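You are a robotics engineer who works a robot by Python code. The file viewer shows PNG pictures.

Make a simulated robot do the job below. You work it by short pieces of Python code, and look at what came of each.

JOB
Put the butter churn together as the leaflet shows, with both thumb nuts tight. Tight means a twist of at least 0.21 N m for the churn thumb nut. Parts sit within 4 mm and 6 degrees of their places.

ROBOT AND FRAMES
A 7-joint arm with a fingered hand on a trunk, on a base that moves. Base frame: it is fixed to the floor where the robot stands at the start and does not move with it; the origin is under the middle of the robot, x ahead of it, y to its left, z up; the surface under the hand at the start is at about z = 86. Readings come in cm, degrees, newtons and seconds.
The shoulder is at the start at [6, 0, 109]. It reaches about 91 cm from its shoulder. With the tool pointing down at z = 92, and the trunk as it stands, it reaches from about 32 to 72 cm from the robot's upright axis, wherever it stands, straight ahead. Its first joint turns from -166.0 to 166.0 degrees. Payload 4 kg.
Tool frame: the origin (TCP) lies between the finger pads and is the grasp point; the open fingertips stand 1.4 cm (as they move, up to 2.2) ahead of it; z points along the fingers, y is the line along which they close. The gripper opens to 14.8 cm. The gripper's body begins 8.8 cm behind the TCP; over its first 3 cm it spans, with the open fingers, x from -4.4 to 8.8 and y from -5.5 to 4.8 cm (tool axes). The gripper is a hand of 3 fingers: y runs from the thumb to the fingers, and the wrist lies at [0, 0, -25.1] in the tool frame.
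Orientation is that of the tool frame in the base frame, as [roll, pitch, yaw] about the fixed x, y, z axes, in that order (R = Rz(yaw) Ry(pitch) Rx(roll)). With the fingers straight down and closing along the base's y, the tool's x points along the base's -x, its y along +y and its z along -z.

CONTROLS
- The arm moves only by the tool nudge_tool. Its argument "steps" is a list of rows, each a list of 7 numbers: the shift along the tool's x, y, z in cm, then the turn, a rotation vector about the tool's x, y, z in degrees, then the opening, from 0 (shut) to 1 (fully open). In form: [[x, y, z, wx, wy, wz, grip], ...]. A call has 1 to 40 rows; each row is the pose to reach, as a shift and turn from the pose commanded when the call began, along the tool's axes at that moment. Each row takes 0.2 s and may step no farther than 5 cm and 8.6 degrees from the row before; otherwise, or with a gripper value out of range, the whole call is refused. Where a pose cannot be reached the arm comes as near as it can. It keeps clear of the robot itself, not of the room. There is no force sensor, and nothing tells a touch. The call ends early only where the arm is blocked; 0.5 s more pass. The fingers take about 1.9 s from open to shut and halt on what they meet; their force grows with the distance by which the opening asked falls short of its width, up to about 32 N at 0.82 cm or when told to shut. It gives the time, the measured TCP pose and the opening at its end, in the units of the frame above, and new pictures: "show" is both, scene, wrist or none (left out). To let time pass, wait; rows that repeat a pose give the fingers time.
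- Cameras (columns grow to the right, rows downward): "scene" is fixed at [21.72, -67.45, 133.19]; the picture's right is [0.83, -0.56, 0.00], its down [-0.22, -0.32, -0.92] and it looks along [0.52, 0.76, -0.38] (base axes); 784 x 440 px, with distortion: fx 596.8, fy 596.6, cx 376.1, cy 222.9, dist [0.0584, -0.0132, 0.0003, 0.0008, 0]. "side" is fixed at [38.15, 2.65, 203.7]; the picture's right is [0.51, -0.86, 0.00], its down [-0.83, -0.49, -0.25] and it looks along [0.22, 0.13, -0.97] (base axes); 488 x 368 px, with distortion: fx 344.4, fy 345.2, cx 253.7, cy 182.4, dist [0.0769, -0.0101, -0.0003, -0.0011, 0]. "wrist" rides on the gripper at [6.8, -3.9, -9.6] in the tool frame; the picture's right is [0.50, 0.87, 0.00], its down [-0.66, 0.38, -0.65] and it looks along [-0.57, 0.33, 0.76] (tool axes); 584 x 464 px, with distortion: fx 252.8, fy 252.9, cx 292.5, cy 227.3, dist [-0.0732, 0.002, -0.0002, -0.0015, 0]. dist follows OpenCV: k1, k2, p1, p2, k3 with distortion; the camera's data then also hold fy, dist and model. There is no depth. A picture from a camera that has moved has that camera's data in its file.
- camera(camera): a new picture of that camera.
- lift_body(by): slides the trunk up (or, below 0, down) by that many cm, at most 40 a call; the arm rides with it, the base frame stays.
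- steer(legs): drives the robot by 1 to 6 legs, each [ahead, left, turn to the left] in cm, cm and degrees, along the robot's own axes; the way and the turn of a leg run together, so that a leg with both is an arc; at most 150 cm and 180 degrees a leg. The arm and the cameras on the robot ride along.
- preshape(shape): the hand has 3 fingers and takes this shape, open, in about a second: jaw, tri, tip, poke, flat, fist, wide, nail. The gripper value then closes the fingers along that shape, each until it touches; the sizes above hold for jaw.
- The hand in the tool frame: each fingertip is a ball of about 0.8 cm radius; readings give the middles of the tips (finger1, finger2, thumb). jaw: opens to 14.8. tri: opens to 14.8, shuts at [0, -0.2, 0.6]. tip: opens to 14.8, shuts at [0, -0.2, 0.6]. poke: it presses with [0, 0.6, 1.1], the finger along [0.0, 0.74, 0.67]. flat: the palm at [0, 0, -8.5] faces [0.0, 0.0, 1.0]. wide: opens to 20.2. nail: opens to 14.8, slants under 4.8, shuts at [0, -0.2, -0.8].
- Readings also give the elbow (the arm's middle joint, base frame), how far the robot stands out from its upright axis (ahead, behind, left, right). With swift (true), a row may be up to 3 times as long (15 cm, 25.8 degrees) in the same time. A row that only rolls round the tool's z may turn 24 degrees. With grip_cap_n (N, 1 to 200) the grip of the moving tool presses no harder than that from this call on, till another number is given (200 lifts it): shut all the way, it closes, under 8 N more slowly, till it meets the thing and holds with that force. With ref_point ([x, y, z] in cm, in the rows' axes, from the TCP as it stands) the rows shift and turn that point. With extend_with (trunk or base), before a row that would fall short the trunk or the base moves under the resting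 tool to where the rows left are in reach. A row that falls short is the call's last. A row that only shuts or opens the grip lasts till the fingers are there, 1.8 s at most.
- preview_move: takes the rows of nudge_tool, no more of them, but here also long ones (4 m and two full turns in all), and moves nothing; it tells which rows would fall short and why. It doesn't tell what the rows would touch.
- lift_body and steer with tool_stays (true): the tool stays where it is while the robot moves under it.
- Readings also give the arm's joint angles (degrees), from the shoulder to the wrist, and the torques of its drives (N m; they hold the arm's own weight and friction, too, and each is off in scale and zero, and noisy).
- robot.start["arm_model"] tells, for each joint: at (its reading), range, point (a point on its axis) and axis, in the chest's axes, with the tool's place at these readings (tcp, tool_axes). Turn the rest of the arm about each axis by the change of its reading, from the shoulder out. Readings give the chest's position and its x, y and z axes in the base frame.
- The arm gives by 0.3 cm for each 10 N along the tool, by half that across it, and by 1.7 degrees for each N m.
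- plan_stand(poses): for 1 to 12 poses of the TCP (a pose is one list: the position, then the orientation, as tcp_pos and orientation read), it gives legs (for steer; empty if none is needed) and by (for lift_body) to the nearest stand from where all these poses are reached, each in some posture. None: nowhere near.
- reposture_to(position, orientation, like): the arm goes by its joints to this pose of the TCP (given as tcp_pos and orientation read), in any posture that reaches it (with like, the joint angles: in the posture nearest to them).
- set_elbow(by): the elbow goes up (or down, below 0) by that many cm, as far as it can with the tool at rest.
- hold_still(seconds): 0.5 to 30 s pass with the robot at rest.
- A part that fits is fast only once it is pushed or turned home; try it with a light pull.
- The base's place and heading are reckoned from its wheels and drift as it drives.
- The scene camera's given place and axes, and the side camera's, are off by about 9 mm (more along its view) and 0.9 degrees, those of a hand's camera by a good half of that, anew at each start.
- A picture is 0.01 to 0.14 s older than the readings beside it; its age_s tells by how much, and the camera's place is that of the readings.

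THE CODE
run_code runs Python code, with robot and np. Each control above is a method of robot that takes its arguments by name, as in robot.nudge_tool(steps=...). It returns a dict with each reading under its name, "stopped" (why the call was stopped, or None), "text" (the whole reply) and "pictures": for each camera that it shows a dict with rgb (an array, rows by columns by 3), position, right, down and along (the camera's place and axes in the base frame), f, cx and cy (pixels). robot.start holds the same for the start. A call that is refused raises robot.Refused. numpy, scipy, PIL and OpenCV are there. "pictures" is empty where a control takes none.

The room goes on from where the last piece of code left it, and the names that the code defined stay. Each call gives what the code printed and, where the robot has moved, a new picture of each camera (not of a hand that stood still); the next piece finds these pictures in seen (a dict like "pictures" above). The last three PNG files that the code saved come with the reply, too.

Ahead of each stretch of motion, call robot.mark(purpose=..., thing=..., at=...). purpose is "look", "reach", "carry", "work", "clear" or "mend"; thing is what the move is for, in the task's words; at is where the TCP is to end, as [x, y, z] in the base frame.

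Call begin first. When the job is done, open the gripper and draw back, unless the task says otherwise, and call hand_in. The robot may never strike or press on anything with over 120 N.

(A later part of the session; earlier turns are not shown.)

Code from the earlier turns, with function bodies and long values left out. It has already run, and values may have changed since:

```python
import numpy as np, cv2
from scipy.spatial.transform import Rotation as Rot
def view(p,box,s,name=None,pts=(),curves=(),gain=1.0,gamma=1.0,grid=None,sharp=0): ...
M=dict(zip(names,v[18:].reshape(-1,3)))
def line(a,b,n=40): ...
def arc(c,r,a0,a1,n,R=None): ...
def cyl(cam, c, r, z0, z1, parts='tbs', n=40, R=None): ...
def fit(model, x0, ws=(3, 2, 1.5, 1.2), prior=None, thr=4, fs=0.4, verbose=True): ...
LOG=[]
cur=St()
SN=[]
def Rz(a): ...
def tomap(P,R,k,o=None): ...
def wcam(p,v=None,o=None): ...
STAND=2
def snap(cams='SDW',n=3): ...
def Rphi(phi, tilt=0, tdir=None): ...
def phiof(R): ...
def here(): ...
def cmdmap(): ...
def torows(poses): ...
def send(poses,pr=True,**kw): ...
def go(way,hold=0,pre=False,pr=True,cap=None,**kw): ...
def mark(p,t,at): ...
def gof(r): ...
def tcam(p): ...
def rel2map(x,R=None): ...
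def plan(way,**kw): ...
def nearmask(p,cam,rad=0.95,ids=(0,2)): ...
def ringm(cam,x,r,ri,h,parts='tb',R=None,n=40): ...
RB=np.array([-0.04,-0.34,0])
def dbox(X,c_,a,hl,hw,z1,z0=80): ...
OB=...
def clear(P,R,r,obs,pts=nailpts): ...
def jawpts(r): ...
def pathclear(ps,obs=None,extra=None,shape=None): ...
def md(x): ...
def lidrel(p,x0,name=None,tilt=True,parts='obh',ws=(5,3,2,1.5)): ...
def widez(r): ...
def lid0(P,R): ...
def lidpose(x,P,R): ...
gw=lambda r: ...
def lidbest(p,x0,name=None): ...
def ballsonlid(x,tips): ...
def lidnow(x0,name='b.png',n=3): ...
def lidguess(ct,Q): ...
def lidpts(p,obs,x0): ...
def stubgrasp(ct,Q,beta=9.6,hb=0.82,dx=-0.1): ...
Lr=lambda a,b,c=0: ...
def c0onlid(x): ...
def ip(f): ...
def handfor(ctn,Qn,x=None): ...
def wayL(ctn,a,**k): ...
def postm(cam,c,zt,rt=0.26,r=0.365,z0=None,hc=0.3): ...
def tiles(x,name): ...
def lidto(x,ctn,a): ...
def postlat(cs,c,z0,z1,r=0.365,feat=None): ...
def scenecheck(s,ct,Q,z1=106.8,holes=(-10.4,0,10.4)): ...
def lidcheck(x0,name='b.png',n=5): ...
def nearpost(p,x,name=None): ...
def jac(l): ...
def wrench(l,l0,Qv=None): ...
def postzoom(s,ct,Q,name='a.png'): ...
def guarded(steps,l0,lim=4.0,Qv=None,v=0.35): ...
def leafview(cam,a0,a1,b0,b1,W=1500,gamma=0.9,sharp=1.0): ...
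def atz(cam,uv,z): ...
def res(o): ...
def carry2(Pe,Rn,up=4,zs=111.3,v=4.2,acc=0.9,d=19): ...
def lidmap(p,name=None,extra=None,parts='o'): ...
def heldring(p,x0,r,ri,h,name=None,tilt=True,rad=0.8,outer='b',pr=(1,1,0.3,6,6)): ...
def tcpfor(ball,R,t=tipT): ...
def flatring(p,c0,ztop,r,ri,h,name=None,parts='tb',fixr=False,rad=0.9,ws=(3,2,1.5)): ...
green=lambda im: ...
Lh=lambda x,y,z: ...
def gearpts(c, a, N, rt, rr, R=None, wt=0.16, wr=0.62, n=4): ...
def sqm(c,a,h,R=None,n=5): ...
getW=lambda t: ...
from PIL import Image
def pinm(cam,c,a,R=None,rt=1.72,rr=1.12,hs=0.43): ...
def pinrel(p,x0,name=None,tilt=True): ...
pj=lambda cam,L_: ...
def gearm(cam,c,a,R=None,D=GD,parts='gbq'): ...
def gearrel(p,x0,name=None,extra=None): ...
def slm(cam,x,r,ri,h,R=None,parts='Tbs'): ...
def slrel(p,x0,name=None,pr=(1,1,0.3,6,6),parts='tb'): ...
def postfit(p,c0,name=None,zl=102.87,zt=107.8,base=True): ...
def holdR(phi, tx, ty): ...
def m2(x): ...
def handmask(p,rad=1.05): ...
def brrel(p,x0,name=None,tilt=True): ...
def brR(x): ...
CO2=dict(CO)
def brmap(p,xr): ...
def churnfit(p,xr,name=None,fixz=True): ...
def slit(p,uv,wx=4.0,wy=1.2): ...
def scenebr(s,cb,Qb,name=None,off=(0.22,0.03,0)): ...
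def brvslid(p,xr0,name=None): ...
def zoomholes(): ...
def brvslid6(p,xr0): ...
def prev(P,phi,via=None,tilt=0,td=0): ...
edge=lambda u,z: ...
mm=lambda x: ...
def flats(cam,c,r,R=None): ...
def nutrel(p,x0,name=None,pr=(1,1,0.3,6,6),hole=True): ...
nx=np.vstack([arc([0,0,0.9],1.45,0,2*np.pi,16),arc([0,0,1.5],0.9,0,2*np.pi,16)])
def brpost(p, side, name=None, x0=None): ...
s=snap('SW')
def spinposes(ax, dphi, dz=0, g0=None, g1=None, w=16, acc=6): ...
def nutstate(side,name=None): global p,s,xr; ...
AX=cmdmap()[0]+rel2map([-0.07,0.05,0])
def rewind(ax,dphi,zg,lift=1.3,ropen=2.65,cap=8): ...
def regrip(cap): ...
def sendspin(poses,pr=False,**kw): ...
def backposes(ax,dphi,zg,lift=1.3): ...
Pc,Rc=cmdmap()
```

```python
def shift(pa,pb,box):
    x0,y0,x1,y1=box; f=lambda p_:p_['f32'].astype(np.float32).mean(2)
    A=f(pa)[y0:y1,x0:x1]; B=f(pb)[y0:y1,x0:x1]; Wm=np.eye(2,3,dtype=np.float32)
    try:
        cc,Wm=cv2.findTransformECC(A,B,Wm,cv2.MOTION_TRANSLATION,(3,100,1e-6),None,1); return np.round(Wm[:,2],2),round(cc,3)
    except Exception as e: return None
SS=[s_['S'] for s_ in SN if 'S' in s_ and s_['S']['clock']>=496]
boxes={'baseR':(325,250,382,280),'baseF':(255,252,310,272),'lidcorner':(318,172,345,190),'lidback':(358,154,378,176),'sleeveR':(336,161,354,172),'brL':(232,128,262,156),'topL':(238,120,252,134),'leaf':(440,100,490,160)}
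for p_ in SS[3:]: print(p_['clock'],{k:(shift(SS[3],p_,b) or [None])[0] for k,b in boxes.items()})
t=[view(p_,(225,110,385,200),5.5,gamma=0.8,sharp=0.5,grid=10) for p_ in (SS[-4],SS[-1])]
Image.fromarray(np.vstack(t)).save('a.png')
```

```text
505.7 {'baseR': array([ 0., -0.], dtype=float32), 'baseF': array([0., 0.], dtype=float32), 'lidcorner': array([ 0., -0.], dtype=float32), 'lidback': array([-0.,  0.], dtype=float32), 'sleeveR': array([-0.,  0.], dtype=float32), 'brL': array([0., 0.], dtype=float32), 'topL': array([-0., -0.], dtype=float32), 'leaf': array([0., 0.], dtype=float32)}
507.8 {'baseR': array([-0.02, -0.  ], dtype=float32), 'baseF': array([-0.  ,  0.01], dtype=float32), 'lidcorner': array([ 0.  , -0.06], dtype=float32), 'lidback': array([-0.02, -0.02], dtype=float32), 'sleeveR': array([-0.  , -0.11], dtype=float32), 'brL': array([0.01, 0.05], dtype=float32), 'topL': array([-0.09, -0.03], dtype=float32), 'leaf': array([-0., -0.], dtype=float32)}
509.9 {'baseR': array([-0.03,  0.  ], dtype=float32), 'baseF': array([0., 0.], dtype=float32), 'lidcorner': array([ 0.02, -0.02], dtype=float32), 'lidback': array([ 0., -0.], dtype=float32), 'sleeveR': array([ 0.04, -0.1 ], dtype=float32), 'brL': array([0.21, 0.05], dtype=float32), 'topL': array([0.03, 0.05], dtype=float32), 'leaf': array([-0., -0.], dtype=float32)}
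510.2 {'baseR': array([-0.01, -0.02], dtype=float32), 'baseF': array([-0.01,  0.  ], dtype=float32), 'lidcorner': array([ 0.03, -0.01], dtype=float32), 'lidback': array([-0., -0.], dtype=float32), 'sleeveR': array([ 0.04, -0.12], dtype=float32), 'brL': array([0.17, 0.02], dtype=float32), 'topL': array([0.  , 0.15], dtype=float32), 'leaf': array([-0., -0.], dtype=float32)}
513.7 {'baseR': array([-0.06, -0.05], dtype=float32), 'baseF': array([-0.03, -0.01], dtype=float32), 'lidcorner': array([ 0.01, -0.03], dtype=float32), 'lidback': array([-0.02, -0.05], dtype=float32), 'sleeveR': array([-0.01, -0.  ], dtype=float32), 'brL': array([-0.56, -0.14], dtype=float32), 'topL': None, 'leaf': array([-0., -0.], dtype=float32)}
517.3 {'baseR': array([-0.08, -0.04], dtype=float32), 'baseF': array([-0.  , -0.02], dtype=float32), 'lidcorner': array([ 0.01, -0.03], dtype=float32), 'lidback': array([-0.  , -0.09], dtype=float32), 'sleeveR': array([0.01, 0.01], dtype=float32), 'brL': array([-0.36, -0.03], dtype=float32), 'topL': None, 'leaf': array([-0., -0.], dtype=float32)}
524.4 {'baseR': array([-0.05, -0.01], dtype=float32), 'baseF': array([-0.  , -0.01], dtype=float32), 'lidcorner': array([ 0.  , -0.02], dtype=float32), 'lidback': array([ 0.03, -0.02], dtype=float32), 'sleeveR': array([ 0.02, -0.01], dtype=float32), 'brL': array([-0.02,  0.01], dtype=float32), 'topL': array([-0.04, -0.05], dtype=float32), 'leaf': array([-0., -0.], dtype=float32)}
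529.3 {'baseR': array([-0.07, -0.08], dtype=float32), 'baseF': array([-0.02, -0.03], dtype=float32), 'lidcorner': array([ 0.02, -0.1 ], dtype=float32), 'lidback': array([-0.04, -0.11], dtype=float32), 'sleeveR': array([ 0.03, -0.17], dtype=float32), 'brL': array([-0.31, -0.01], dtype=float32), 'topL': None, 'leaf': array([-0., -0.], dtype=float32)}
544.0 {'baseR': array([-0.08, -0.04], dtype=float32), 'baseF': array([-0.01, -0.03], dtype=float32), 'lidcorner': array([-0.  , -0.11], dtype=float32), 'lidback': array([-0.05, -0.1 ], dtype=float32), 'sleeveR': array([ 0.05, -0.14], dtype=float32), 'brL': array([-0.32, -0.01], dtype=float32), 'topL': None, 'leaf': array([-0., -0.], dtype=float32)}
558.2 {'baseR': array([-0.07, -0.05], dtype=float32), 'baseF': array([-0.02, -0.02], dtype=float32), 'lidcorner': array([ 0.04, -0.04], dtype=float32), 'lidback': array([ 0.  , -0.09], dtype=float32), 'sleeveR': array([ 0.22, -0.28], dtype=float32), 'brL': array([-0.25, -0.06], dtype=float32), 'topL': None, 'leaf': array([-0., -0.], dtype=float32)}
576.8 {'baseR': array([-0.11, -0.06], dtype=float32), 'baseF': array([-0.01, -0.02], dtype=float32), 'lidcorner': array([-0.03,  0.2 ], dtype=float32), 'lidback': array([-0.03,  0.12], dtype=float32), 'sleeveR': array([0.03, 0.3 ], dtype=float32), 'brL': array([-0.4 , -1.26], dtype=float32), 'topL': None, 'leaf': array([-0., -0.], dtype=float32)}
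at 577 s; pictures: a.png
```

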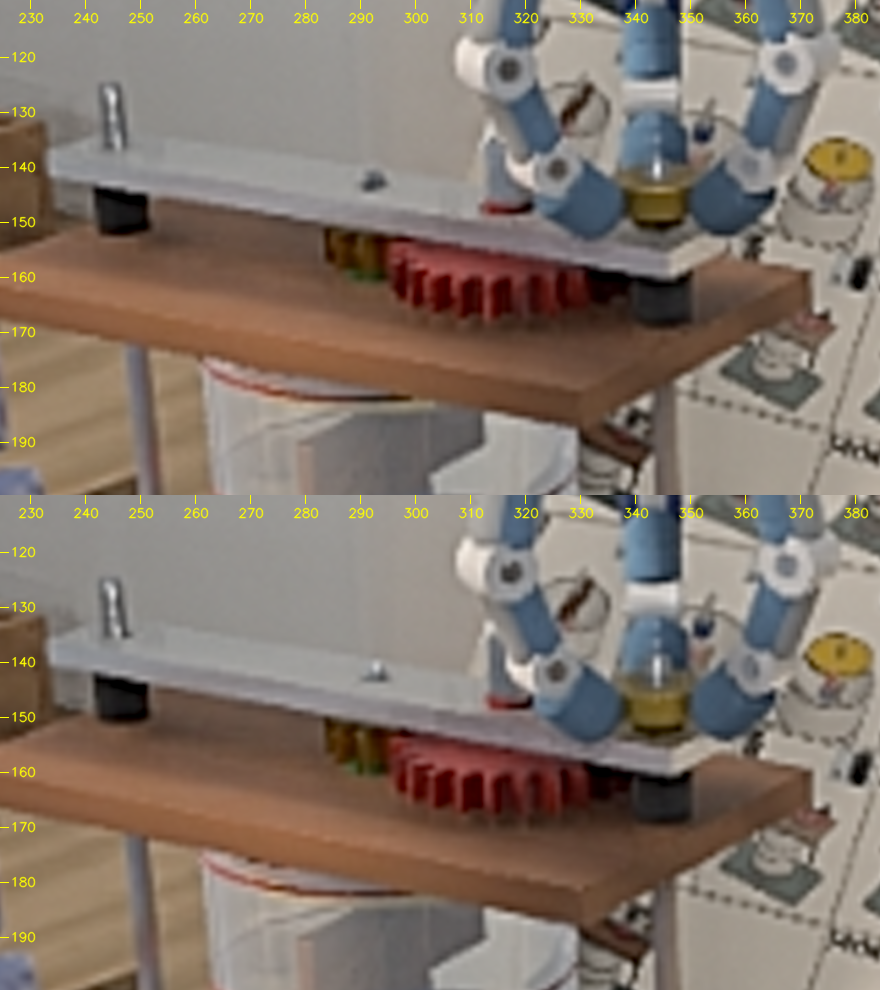

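```python
sendspin(spinposes(AX,165,0.0,w=18,acc=6)); print(cur.r['joint torques'][6])
s=snap('S')
boxes['brL']=(236,128,262,156)
print({k:(shift(SS[3],s['S'],b) or [None])[0] for k,b in boxes.items()})
t=[view(p_,(225,110,385,200),5.5,gamma=0.8,sharp=0.5,grid=10) for p_ in (SS[-4],s['S'])]
Image.fromarray(np.vstack(t)).save('a.png')
```

```text
-0.08
{'baseR': array([-0.11, -0.01], dtype=float32), 'baseF': array([ 0.  , -0.01], dtype=float32), 'lidcorner': array([-0.07,  0.04], dtype=float32), 'lidback': array([-0.09, -0.  ], dtype=float32), 'sleeveR': array([-0.28,  0.07], dtype=float32), 'brL': array([-0.44, -0.22], dtype=float32), 'topL': None, 'leaf': array([-0., -0.], dtype=float32)}
at 579 s; pictures: scene, wrist, side, a.png
```

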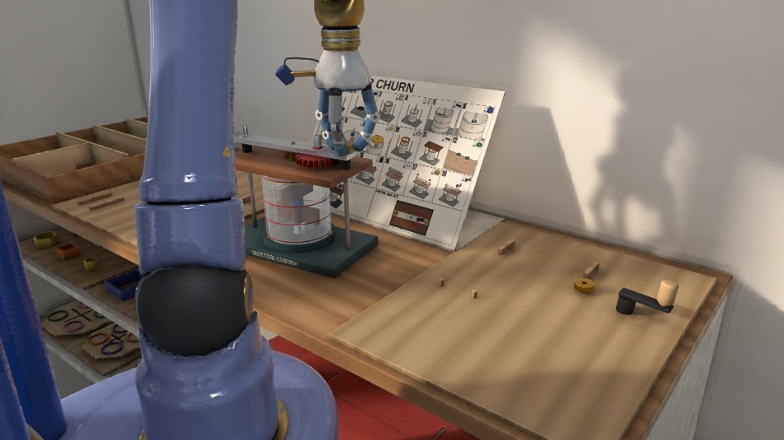

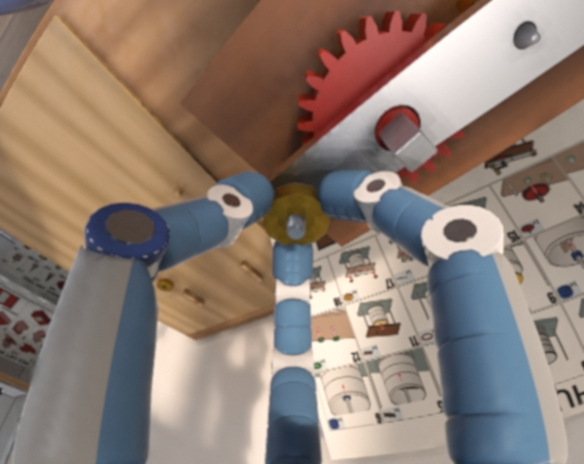

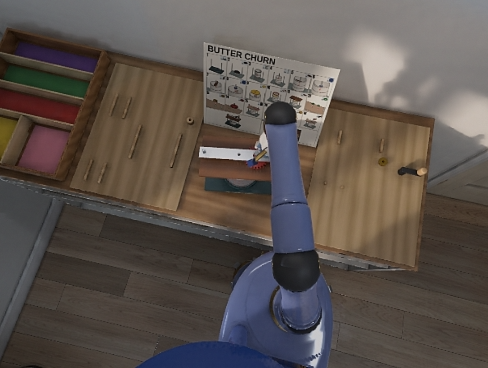

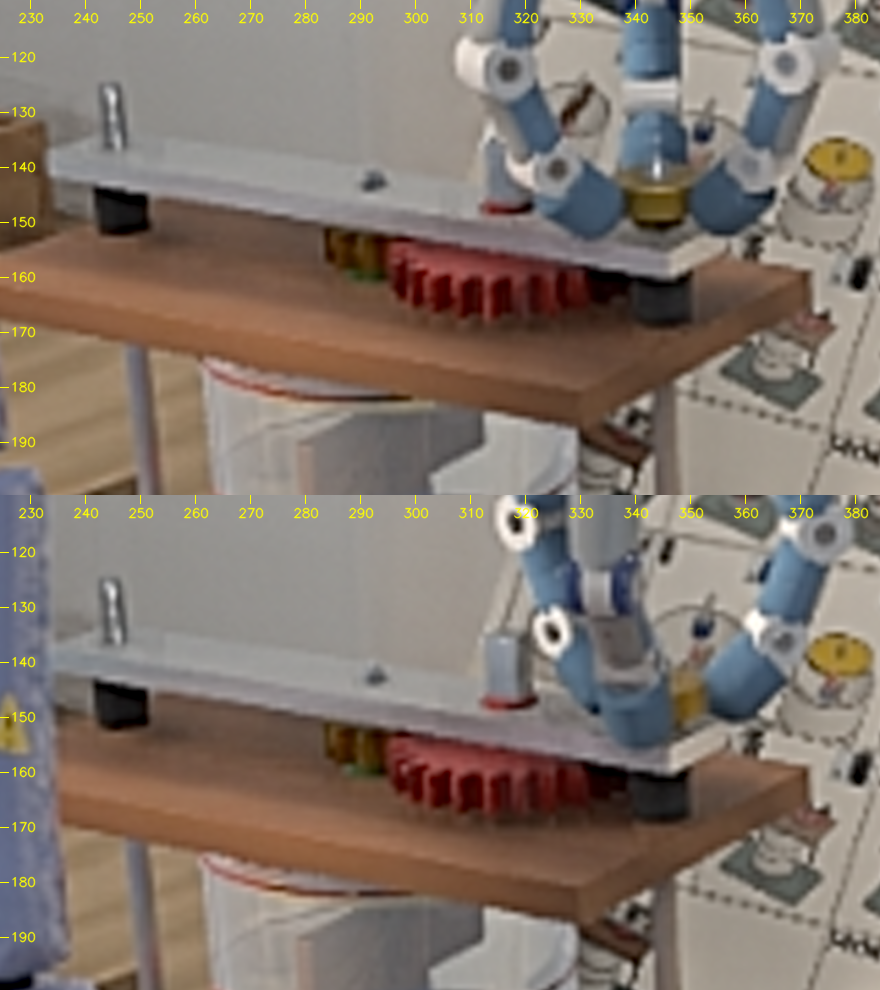

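```python
sendspin(spinposes(AX,38,0.0,w=14,acc=6))
Pc,Rc=cmdmap(); AXR=AX.copy()
mark('clear','thumb nut',Pc+[0,0,4])
send([(Pc,Rc,gof(2.65))],pr=False)
NB=M['nutB']+RB+[-0.03,-0.05,0]
Ph_=np.array([NB[0],NB[1],91.8]); e=Ph_[:2]-Pc[:2]; e/=np.linalg.norm(e)
way=[dict(P=Pc+[0,0,3.8],b=1.2),dict(P=np.array([*(Pc[:2]+e*10),111.1]),R=Rphi(35),b=5),dict(P=Ph_+[-0.5,0.5,5],R=Rphi(77),g=gof(3.0),b=4),dict(P=Ph_)]
ps=plan(way,v=4.2,acc=0.9)
CO2['sq']=lambda X:dbox(X,Lh(5.14,0,0),-55.3,0.55,0.55,107.8)
OB2={k:OB[k] for k in ('stick1','stick2')}
pcl=pathclear(ps,{**CO2,**OB2},shape='jaw'); print(len(ps),pcl,clear(np.array([NB[0],NB[1],88.36]),Rphi(77),2.8,OB2,jawpts))
pv=robot.preview_move(steps=torows(ps))['text']; print(pv[:300])
if min(v[0] for k,v in pcl.items() if k not in('bridge','gear'))>0.4 and 'every row' in pv:
    mark('reach','thumb nut',[NB[0],NB[1],88.4]); send(ps)
    s=snap(); p=s['W']
    view(s['S'],(225,100,385,190),8,'b.png',gamma=0.8,sharp=0.5,grid=10);
```

```text
16 {'postL': (14.91, 0), 'postR': (1.14, 0), 'shaft': (5.74, 0), 'jar': (4.57, 0), 'leaf': (12.22, 8), 'wall': (15.35, 15), 'gear': (0.61, 0), 'lid': (3.12, 0), 'bridge': (0.32, 0), 'sq': (0.68, 0), 'stick1': (2.95, 15), 'stick2': (11.55, 15)} {'stick1': 1.33, 'stick2': 10.57}
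every row is in reach
fingertips at the last pose, as now bent (base frame): [[92.2, -17.4, 91.1], [95.4, -14.0, 91.1], [96.7, -18.4, 91.1]]
t 586.3 map [ 92.87 -17.16  91.64] phi 76.8 meas-cmd [-0.17 -0.06 -0.16] [ 0.15 -0.14 -0.23] w 4.33 g 0.297 
  q [10.2, 45.2, -18.7, 66.4, 14.1, 70.5, -148.6] tq [-0.44, -18.14, -1.59, -6.38, -0.02, -0.13, -0.01] chest z 102.92 
  tips [[2.51, 1.46, 0.63], [-2.6, 1.52, 0.6], [0.05, -3.05, 0.62]]
at 586 s; pictures: scene, wrist, side, b.png
```

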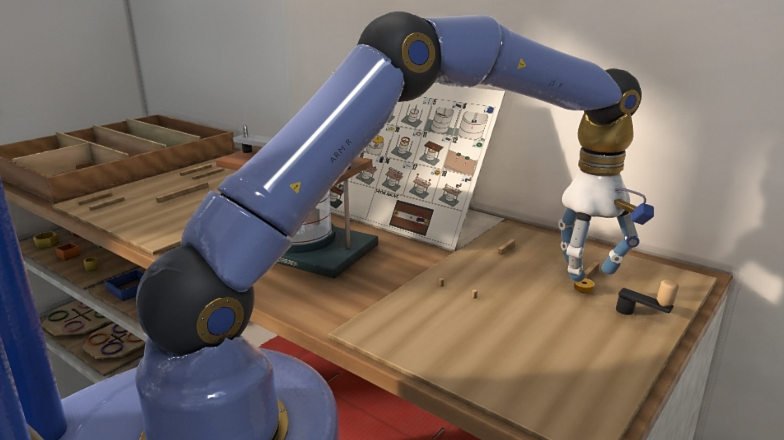

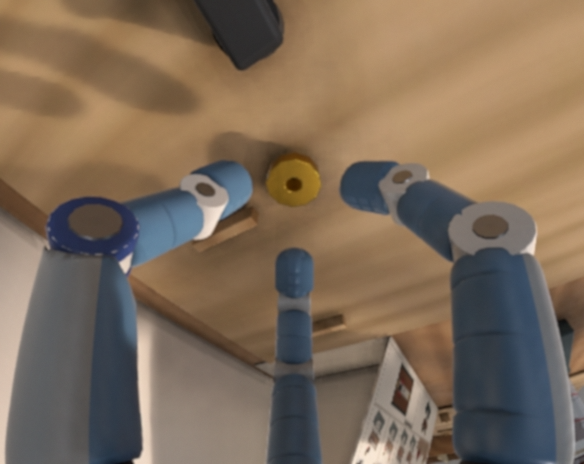

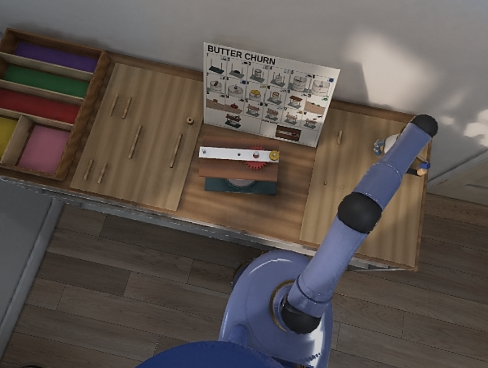

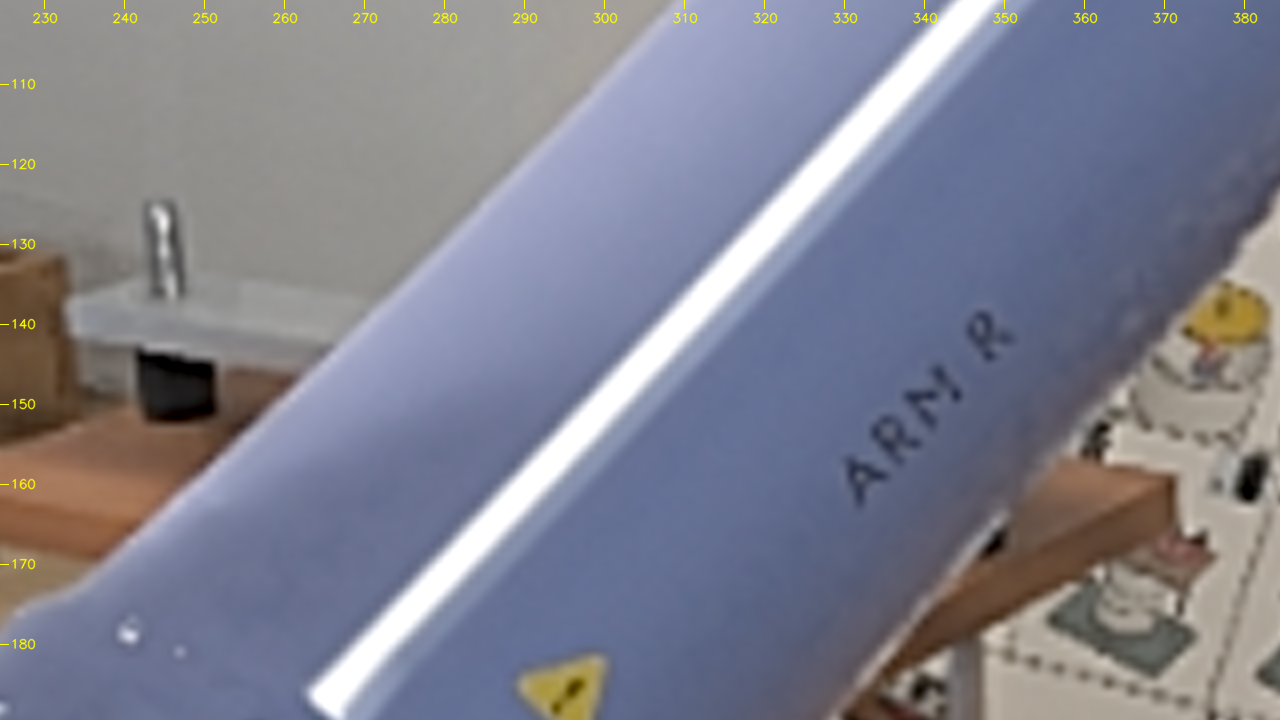

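```python
cw=wcam(p); nearmask(p,tcam(p),0.9); pcrank=p
c0=atz(cw,(293.5,184),88.2); print(c0,here()[0])
mm=lambda x:ringm(cw,x,1.453,0.425,0.85,'tb',n=72)
xn=fit(mm,[c0[0],c0[1],88.2],ws=(3,2,1.5,1.2),thr=3,prior=[1,1,0.2])
Ph=here()[0]; Pc,Rc=cmdmap()
tgt=np.array([xn[0],xn[1],xn[2]+0.13])+(Pc-Ph)+rel2map([0.05,0.0,0]); print(tgt,Pc)
tgt[2]=np.clip(tgt[2],88.33,88.5)
if np.hypot(*(tgt-Pc)[:2])<0.6:
    go([dict(P=np.array([tgt[0],tgt[1],90.0]),b=0.6),dict(P=tgt,g=gof(2.75))],v=1.8,acc=0.5,pr=False)
    Pc,Rc=cmdmap()
    send([(Pc,Rc,0)]*4,grip_cap_n=10)
    s=snap('SW'); p=s['W']
    xr0=nutrel(p,[0,0,-0.1,0,0],'a.png')
```

```text
[ 92.972 -17.143  88.2  ] [ 92.927 -17.081  91.558]
fit [ 93.015 -17.011  88.02 ] sd [0.006 0.02  0.037] med 0.27 n 138 / 144
[ 93.141 -16.977  88.392] [ 93.042 -17.096  91.8  ]
t 589.3 map [ 92.96 -16.99  88.31] phi 76.8 meas-cmd [-0.19 -0.01 -0.08] [ 0.08 -0.21 -0.23] w 2.61 g 0.000 
  q [10.4, 47.2, -17.8, 68.7, 14.3, 66.0, -148.7] tq [-0.27, -17.96, -1.44, -6.35, -0.01, -0.05, -0.01] chest z 102.92 
  tips [[1.68, 1.03, 0.5], [-1.55, 1.01, 0.56], [0.05, -1.99, 0.54]]
fit [-0.099 -0.047 -0.125 -1.504 -0.468] sd [0.028 0.005 0.035 0.727 0.651] med 0.23 n 91 / 144
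at 589 s; pictures: scene, wrist, side, a.png
```

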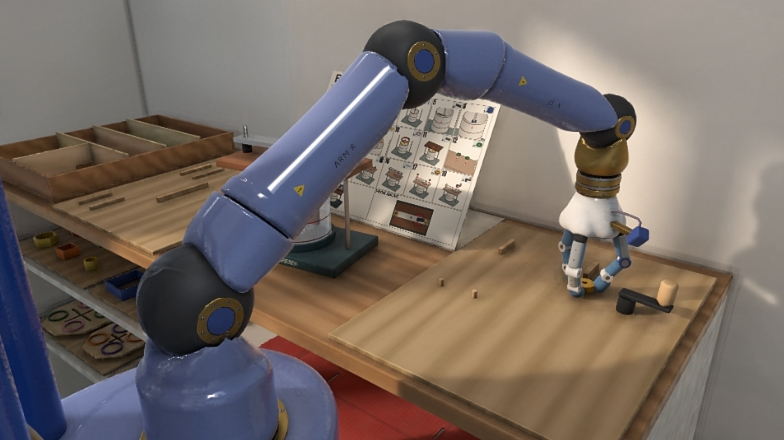

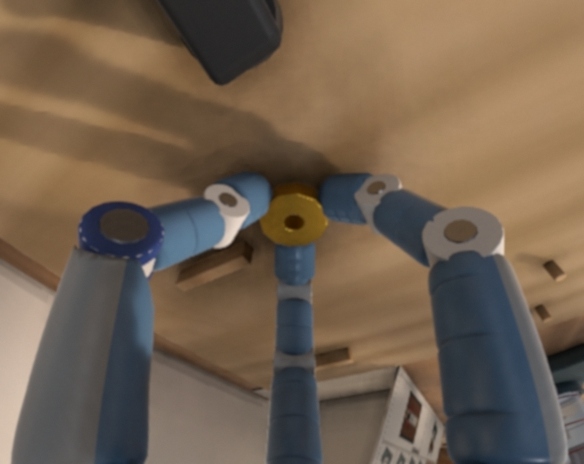

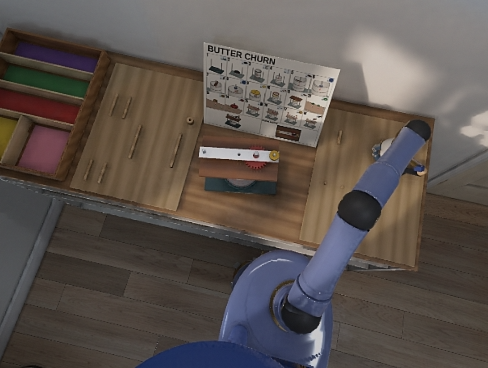

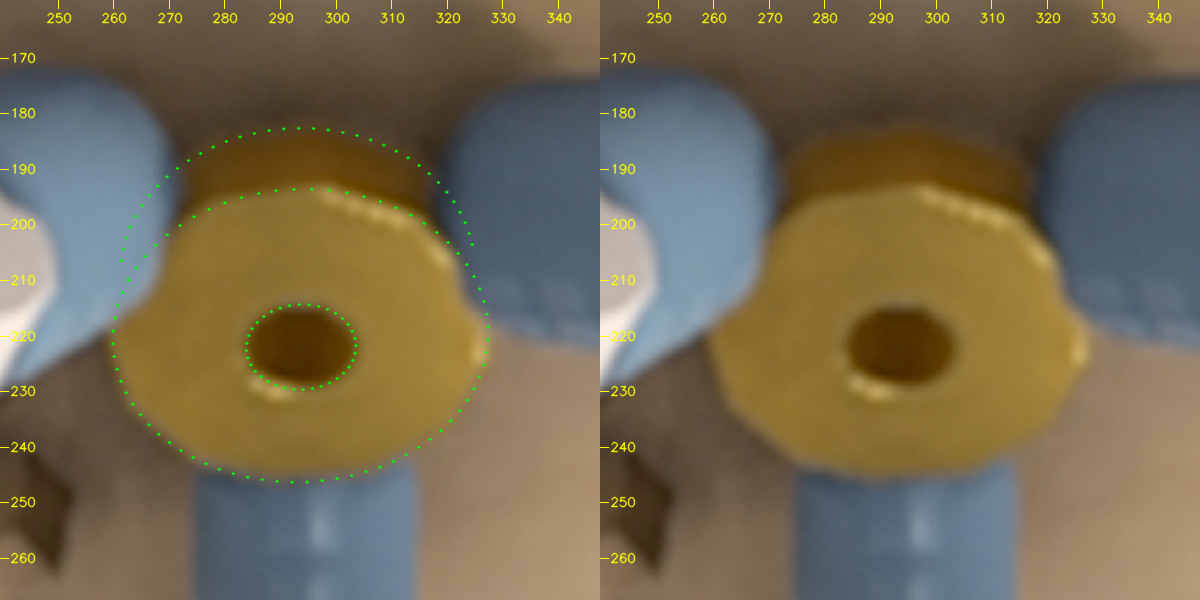

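```python
Rn=Rphi(152); PLh=Lh(-10.4,0,0)
Pe=np.array([PLh[0],PLh[1],111.2])-rel2map([-0.08,-0.04,0],Rn)+[0.12,0.0,0]
Pc,Rc=cmdmap(); e=Pc[:2]-Pe[:2]; e/=np.linalg.norm(e)
way=[dict(P=Pc+[0,0,1.0],v=0.9,b=0.01),dict(P=Pc+[-1,1,7.5],b=4),dict(P=np.array([*(Pe[:2]+e*32),112.0]),R=Rphi(108),b=11),dict(P=np.array([*(Pe[:2]+e*5),112.0]),R=Rphi(147),b=3),dict(P=Pe,R=Rn)]
ps=plan(way,v=4.4,acc=0.9)
pcl=pathclear([(P,R,gof(2.0)) for P,R,g in ps],CO2,extra=nx,shape='jaw'); print(len(ps),pcl)
pv=robot.preview_move(steps=torows(ps))['text']; print(pv[:300])
if min(v[0] for v in pcl.values())>0.6 and 'every row' in pv:
    mark('carry','thumb nut',[Pe[0],Pe[1],107.6]); send(ps)
    s=snap(); p=s['W']
    xr=nutrel(p,xr0)
    pp,x=brpost(p,-1,'a.png'); Ph,Rh=here(); Qh=Rz(phiof(Rh))
    Rs=Rot.from_rotvec(np.radians([xr[3],xr[4],0])).as_matrix(); nb=Ph+rel2map(xr[:3]-Rs[:,2]*1.0,Rh)
    print('post',pp,'nut',nb,'d (hand)',Qh.T@(pp-nb),'TCP',Ph,'cmd',cmdmap()[0])
```

```text
21 {'postL': (1.83, 20), 'postR': (2.59, 14), 'shaft': (4.18, 15), 'jar': (8.09, 19), 'leaf': (13.01, 7), 'wall': (15.22, 0), 'gear': (2.68, 15), 'lid': (6.78, 20), 'bridge': (3.98, 20), 'sq': (2.68, 15)}
every row is in reach
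fingertips at the last pose, as now bent (base frame): [[62.1, 31.8, 110.6], [60.3, 34.6, 110.6], [63.7, 34.8, 110.6]]
t 594.0 map [ 60.45  33.41 111.  ] phi 151.8 meas-cmd [-0.01  0.09 -0.2 ] [ 0.16 -0.25 -0.23] w 2.61 g 0.000 
  q [-42.1, 32.4, 6.1, 52.1, -3.4, 95.5, -148.1] tq [0.15, -15.92, 0.49, -6.51, 0.05, -0.15, -0.04] chest z 102.93 
  tips [[1.74, 0.89, 0.49], [-1.57, 0.95, 0.52], [-0.1, -2.09, 0.61]]
fit [-0.075 -0.136 -0.192  2.228 -1.205] sd [0.022 0.006 0.03  0.714 0.598] med 0.25 n 86 / 144
fit [ 60.421  33.486 105.644 116.308   0.111] sd [0.014 0.017 0.026 0.059 0.022] med 0.17 n 99 / 232
post [ 60.322  33.437 105.644] nut [ 60.499  33.471 109.701] d (hand) [ 0.14   0.114 -4.057] TCP [ 60.4    33.411 110.892] cmd [ 60.454  33.321 111.2  ]
at 594 s; pictures: scene, wrist, side, a.png
```

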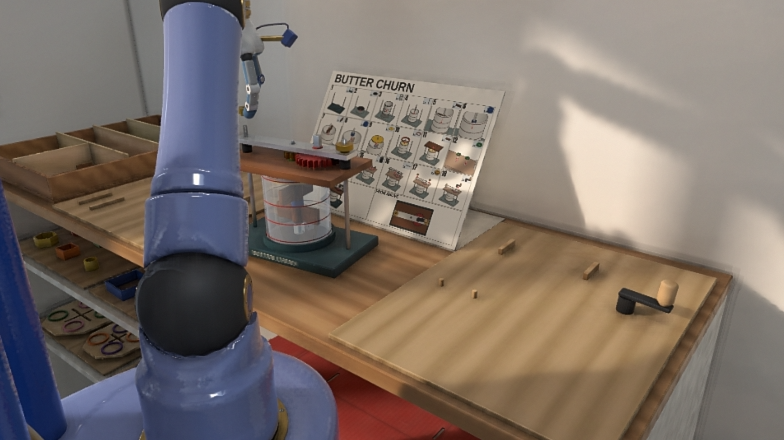

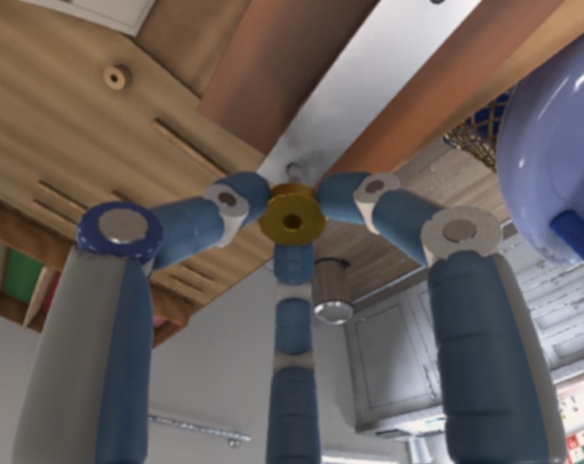

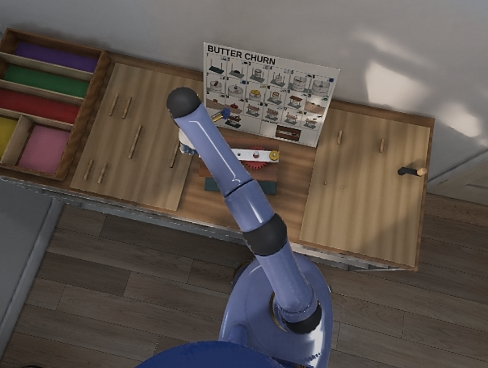

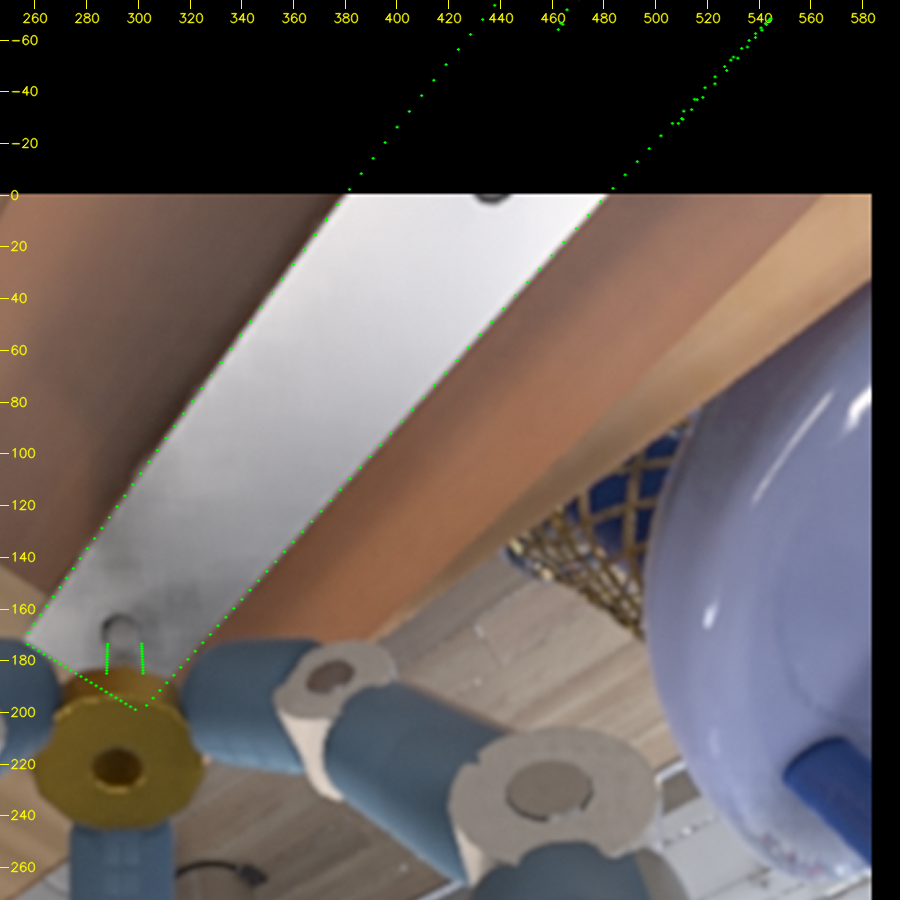

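```python
cw=wcam(p)
def mm(x):
    Q=Rz(x[3]); c=np.array(x[:3]); Lp=lambda a,b:c+Q@np.array([-a,b,0]); o=[]
    for sg in (-1,1): o.append(line(Lp(-1.52,sg*1.70),Lp(11,sg*1.70),60)[1:-1])
    o+=cyl(cw,c,0.44,x[2],0,'b',24)
    o+=cyl(cw,c+Rz(152)@[0,x[4],0],0.38,x[2]+0.3,107.6,'s',60)
    return [(cw,k) for k in o]
x=fit(mm,[60.35,33.55,105.64,116.3,0],ws=(2,1.5,1.2),thr=3,prior=[1,1,0.1,1,0.1]); pp=np.array(x[:3])+Rz(152)@[0,x[4],0]
t=[view(p,(270,150,320,200),14,curves=pj(cw,[k for _,k in mm(x)]),gamma=0.9,sharp=0.5,grid=10),view(p,(270,150,320,200),14,gamma=0.9,sharp=0.5,grid=10)]
Image.fromarray(np.hstack(t)).save('a.png')
print('post',pp,'d (hand)',Qh.T@(pp-nb))
xl=lidmap(p); print('post from lid',xl[:2]+Rz(xl[3]+180)[:2,:2]@[-10.4,0])
xr=nutrel(p,xr,'b.png')
```

```text
fit [ 60.426  33.477 105.628 116.273  -0.052] sd [0.012 0.014 0.026 0.055 0.02 ] med 0.2 n 116 / 152
post [ 60.451  33.523 105.628] d (hand) [ 0.068 -0.023 -4.073]
fit [ 64.929  24.121 102.77  116.383] sd [0.021 0.015 0.027 0.125] med 0.15 n 49 / 148
post from lid [60.308 33.437]
fit [-0.086 -0.137 -0.177  2.325 -0.993] sd [0.023 0.006 0.031 0.735 0.615] med 0.26 n 90 / 144
at 594 s; pictures: a.png, b.png
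```

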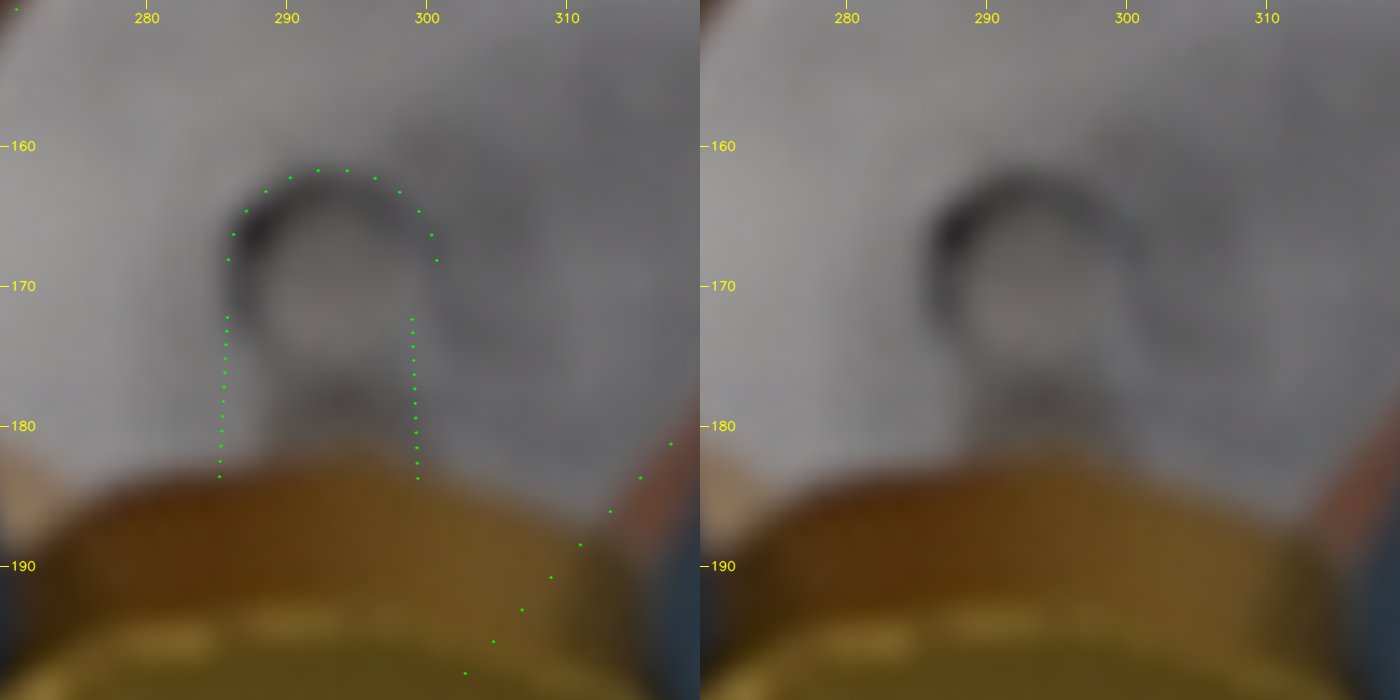

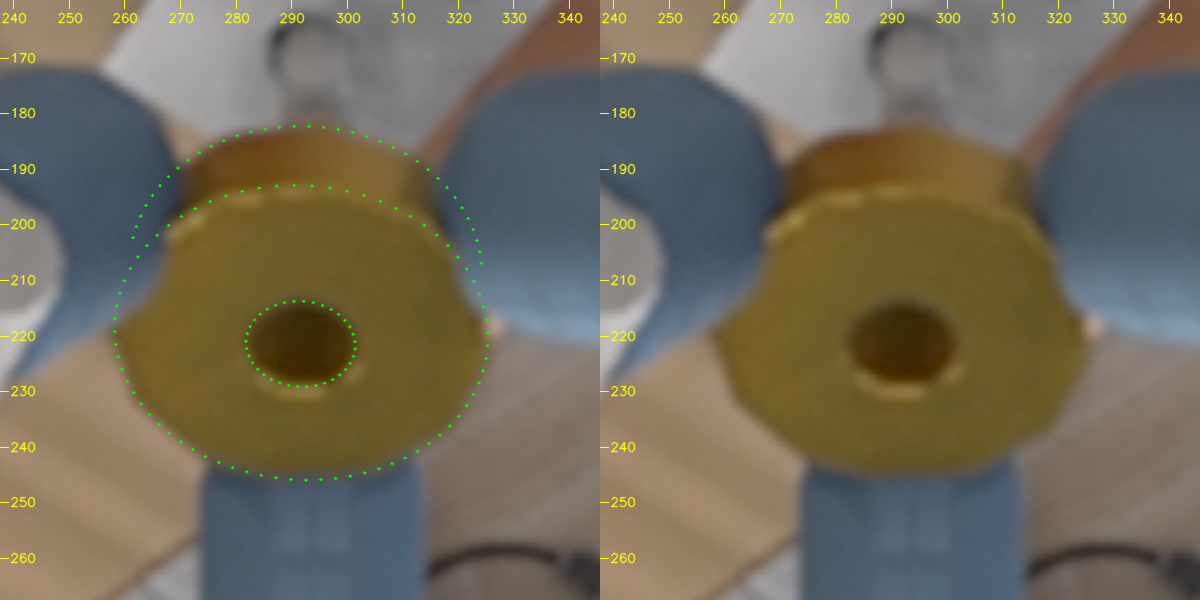

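```python
Pc,Rc=cmdmap(); d=Qh@np.array([0.10,0.07,0]); l0=LOG[-1]
go([dict(P=Pc+d-[0,0,0.9],b=0.3),dict(P=Pc+d-[0,0,2.15])],v=0.6,acc=0.25,pr=False)
F,T=wrench(LOG[-1],l0,Qh); print(F,T,tomap(cur.P,cur.R,STAND)[0],cmdmap()[0])
if F[2]<2.5: guarded([1.0,0.3,0.15],l0,lim=2.0,Qv=Qh,v=0.45)
nutstate(-1,'a.png')
view(s['S'],(215,95,285,165),12,'b.png',gamma=0.8,sharp=0.5,grid=10);
```

```text
[-0.4 -1.   4.5] [-0.07 -0.16  0.01] [ 60.277  33.421 109.08 ] [ 60.332  33.307 109.05 ]
t 595.1 phi 151.6 q7 -147.8 tq7 -0.03 z cmd 109.05 meas 109.23 F [-0.4 -1.   4.5] Tz 0.01 
   nut rel [-0.19 -0.19 -0.09  2.05 -3.19] over bridge 3.33 post [ 60.51  33.36 105.82] tips [[1.74, 0.81, 0.56], [-1.64, 0.8, 0.51], [-0.1, -2.09, 0.61]]
at 595 s; pictures: scene, wrist, side, a.png, b.png
```

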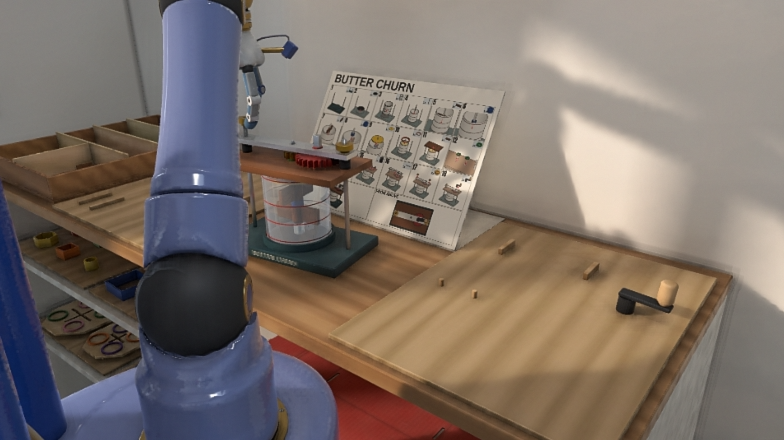

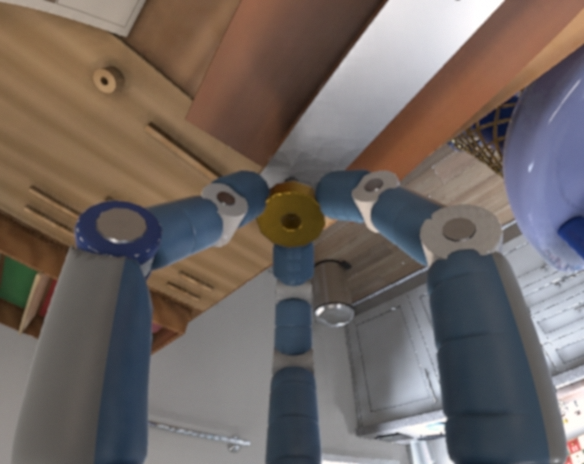

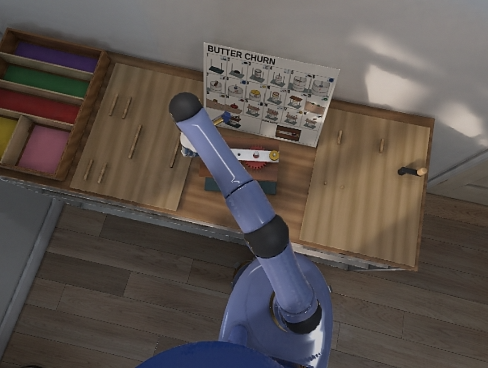

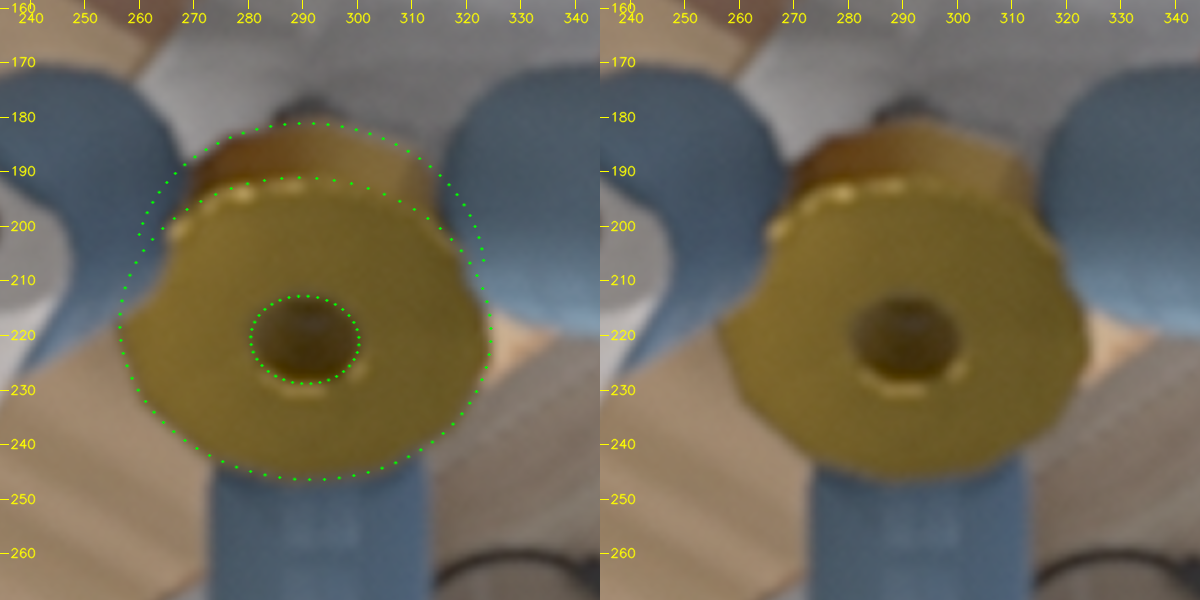

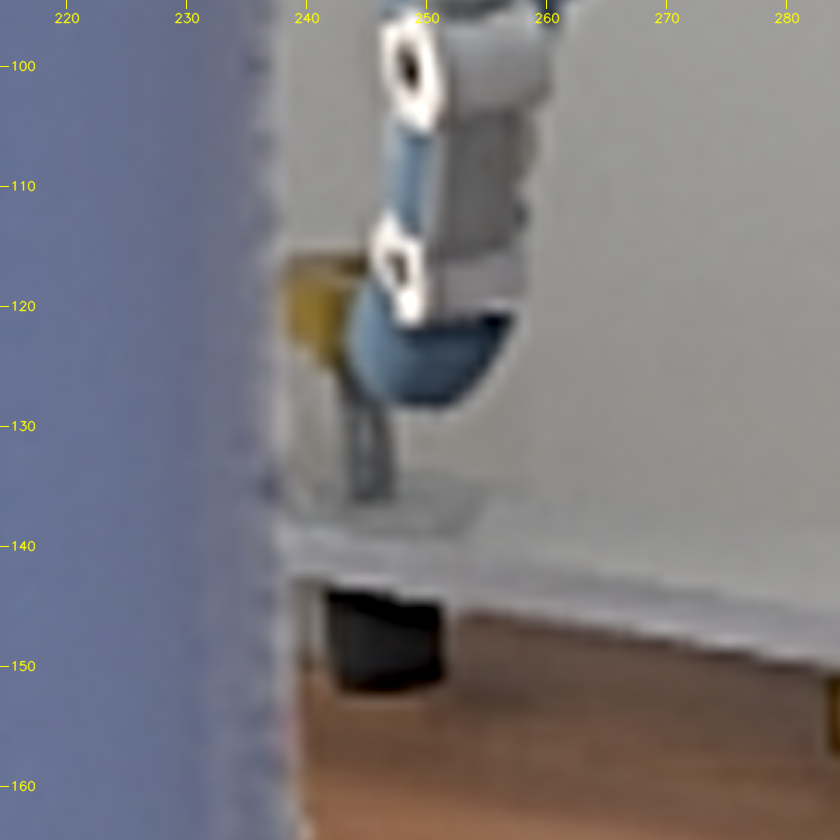

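```python
def leftpost(p,name=None,zfix=None):
    cw=wcam(p); handmask(p,1.0); ct=tcam(p); mk=p['mask'].astype(np.uint8); Rs=Rot.from_rotvec(np.radians([xr[3],xr[4],0])).as_matrix()
    H=np.vstack([arc(xr[:3],1.52,0,6.28,24,Rs),arc(xr[:3]-Rs[:,2]*0.87,1.52,0,6.28,24,Rs)]); cv2.fillConvexPoly(mk,cv2.convexHull(ct.proj(H).round().astype(np.int32)),1); p['mask']=mk>0
    def mm(x):
        Q=Rz(x[3]); c=np.array(x[:3]); Lp=lambda a,b:c+Q@np.array([-a,b,0]); o=[]
        for sg in (-1,1): o.append(line(Lp(-1.52,sg*1.70),Lp(11,sg*1.70),60)[1:-1])
        o+=cyl(cw,c,0.44,x[2],0,'b',40)
        o+=[(k) for k in cyl(cw,Lp(10.4,0),0.42,0,x[2],'T',24)]
        return [(cw,k) for k in o]
    x=fit(mm,[60.4,33.5,105.7,116.3],ws=(3,2,1.5,1.2),thr=3,prior=[1,1,0.2,1])
    if name:
        t=[view(p,(266,160,316,210),14,curves=pj(cw,[k for _,k in mm(x)]),gamma=0.9,sharp=0.5,grid=10),view(p,(266,160,316,210),14,gamma=0.9,sharp=0.5,grid=10)]
        Image.fromarray(np.hstack(t)).save(name)
    return x
x=leftpost(p,'a.png'); Ph,Rh=here(); Rs=Rot.from_rotvec(np.radians([xr[3],xr[4],0])).as_matrix()
for dz in (0,0.45,1.4): print(dz,Qh.T@(x[:3]-Ph-rel2map(xr[:3]-Rs[:,2]*dz,Rh)))
xl=lidmap(p); pl=np.r_[xl[:2]+Rz(xl[3]+180)[:2,:2]@[-10.4,0],xl[2]+2.8]; print('from lid',Qh.T@(pl-Ph-rel2map(xr[:3]-Rs[:,2]*1.4,Rh)))
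print(np.degrees(Rot.from_matrix(Qh.T@Rh@Rphi(0).T).as_rotvec()))
```

```text
fit [ 60.432  33.507 105.792 116.301] sd [0.011 0.016 0.02  0.055] med 0.15 n 96 / 148
0 [ 0.16   0.039 -3.354]
0.45 [ 0.136  0.025 -2.905]
1.4 [ 0.084 -0.005 -1.956]
fit [ 64.918  24.156 102.917 116.295] sd [0.024 0.016 0.025 0.149] med 0.19 n 45 / 148
from lid [ 0.178  0.076 -2.032]
[-0.24   0.054 -0.065]
at 595 s; pictures: a.png
```

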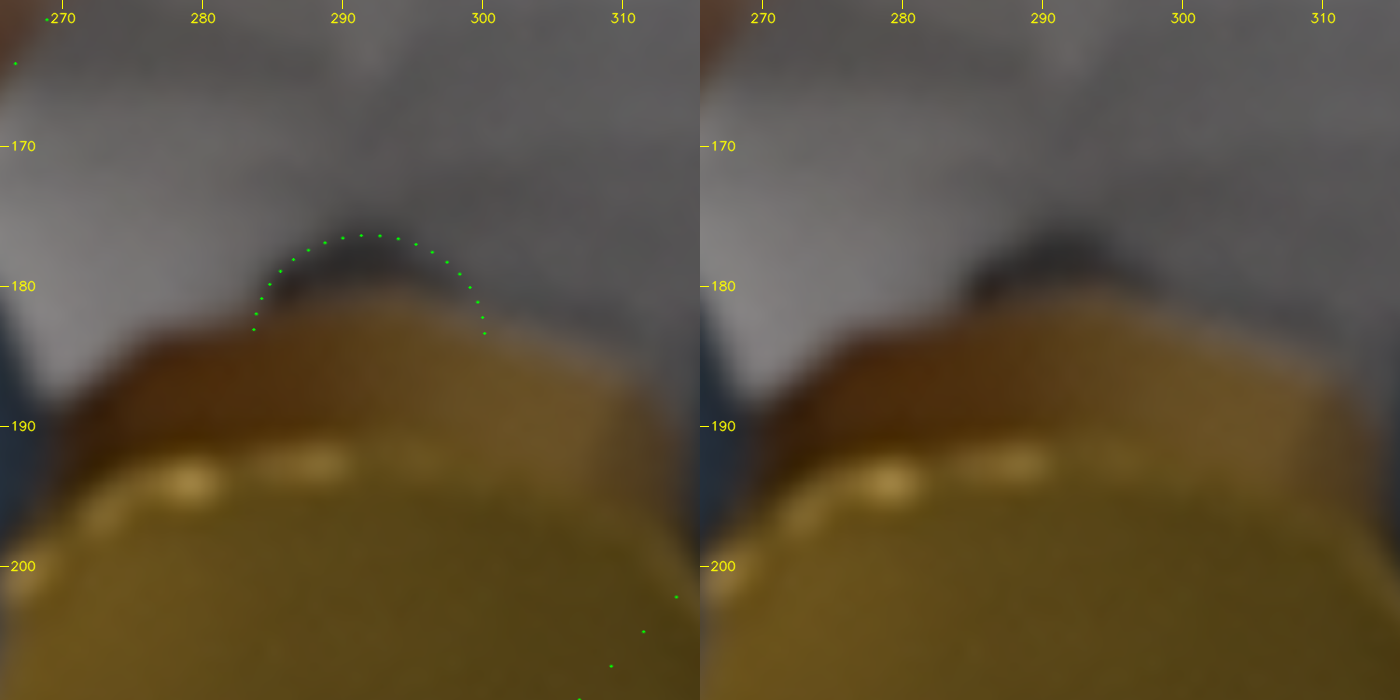

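```python
Pc,Rc=cmdmap(); d=Qh@np.array([0.14,0.05,0])
send([(Pc+d*0.6+[0,0,0.1],Rc,0),(Pc+d,Rc,0),(Pc+d-[0,0,0.2],Rc,0),(Pc+d-[0,0,0.35],Rc,0)],pr=False)
F,T=wrench(LOG[-1],l0,Qh); print(F,T,tomap(cur.P,cur.R,STAND)[0],cmdmap()[0])
if F[2]<3: guarded([0.65,0.3,0.15],l0,lim=2.0,Qv=Qh,v=0.4)
nutstate(-1,'a.png')
view(s['S'],(215,95,285,165),12,'b.png',gamma=0.8,sharp=0.5,grid=10);
```

```text
[-0.7  1.  -0.5] [-0.08 -0.17  0.03] [ 60.276  33.291 108.54 ] [ 60.185  33.33  108.7  ]
z 107.97 lag -0.08 [-0.8  1.7 -1.2] [-0.41 -0.23  0.02]
z 107.53 lag -0.22 [-1.3  1.7 -0.8] [-0.18 -0.33  0.04]
z 107.50 lag -0.10 [-0.7  1.1  2.5] [-0.11 -0.17  0.05]
t 597.8 phi 151.6 q7 -147.6 tq7 0.01 z cmd 107.60 meas 107.57 F [-0.7  1.1  2.5] Tz 0.05 
   nut rel [-0.15 -0.14 -0.08 -0.5   0.44] over bridge 1.84 post [ 60.54  33.37 105.65] tips [[1.68, 0.85, 0.48], [-1.69, 0.89, 0.56], [-0.01, -2.15, 0.53]]
at 598 s; pictures: scene, wrist, side, a.png, b.png
```

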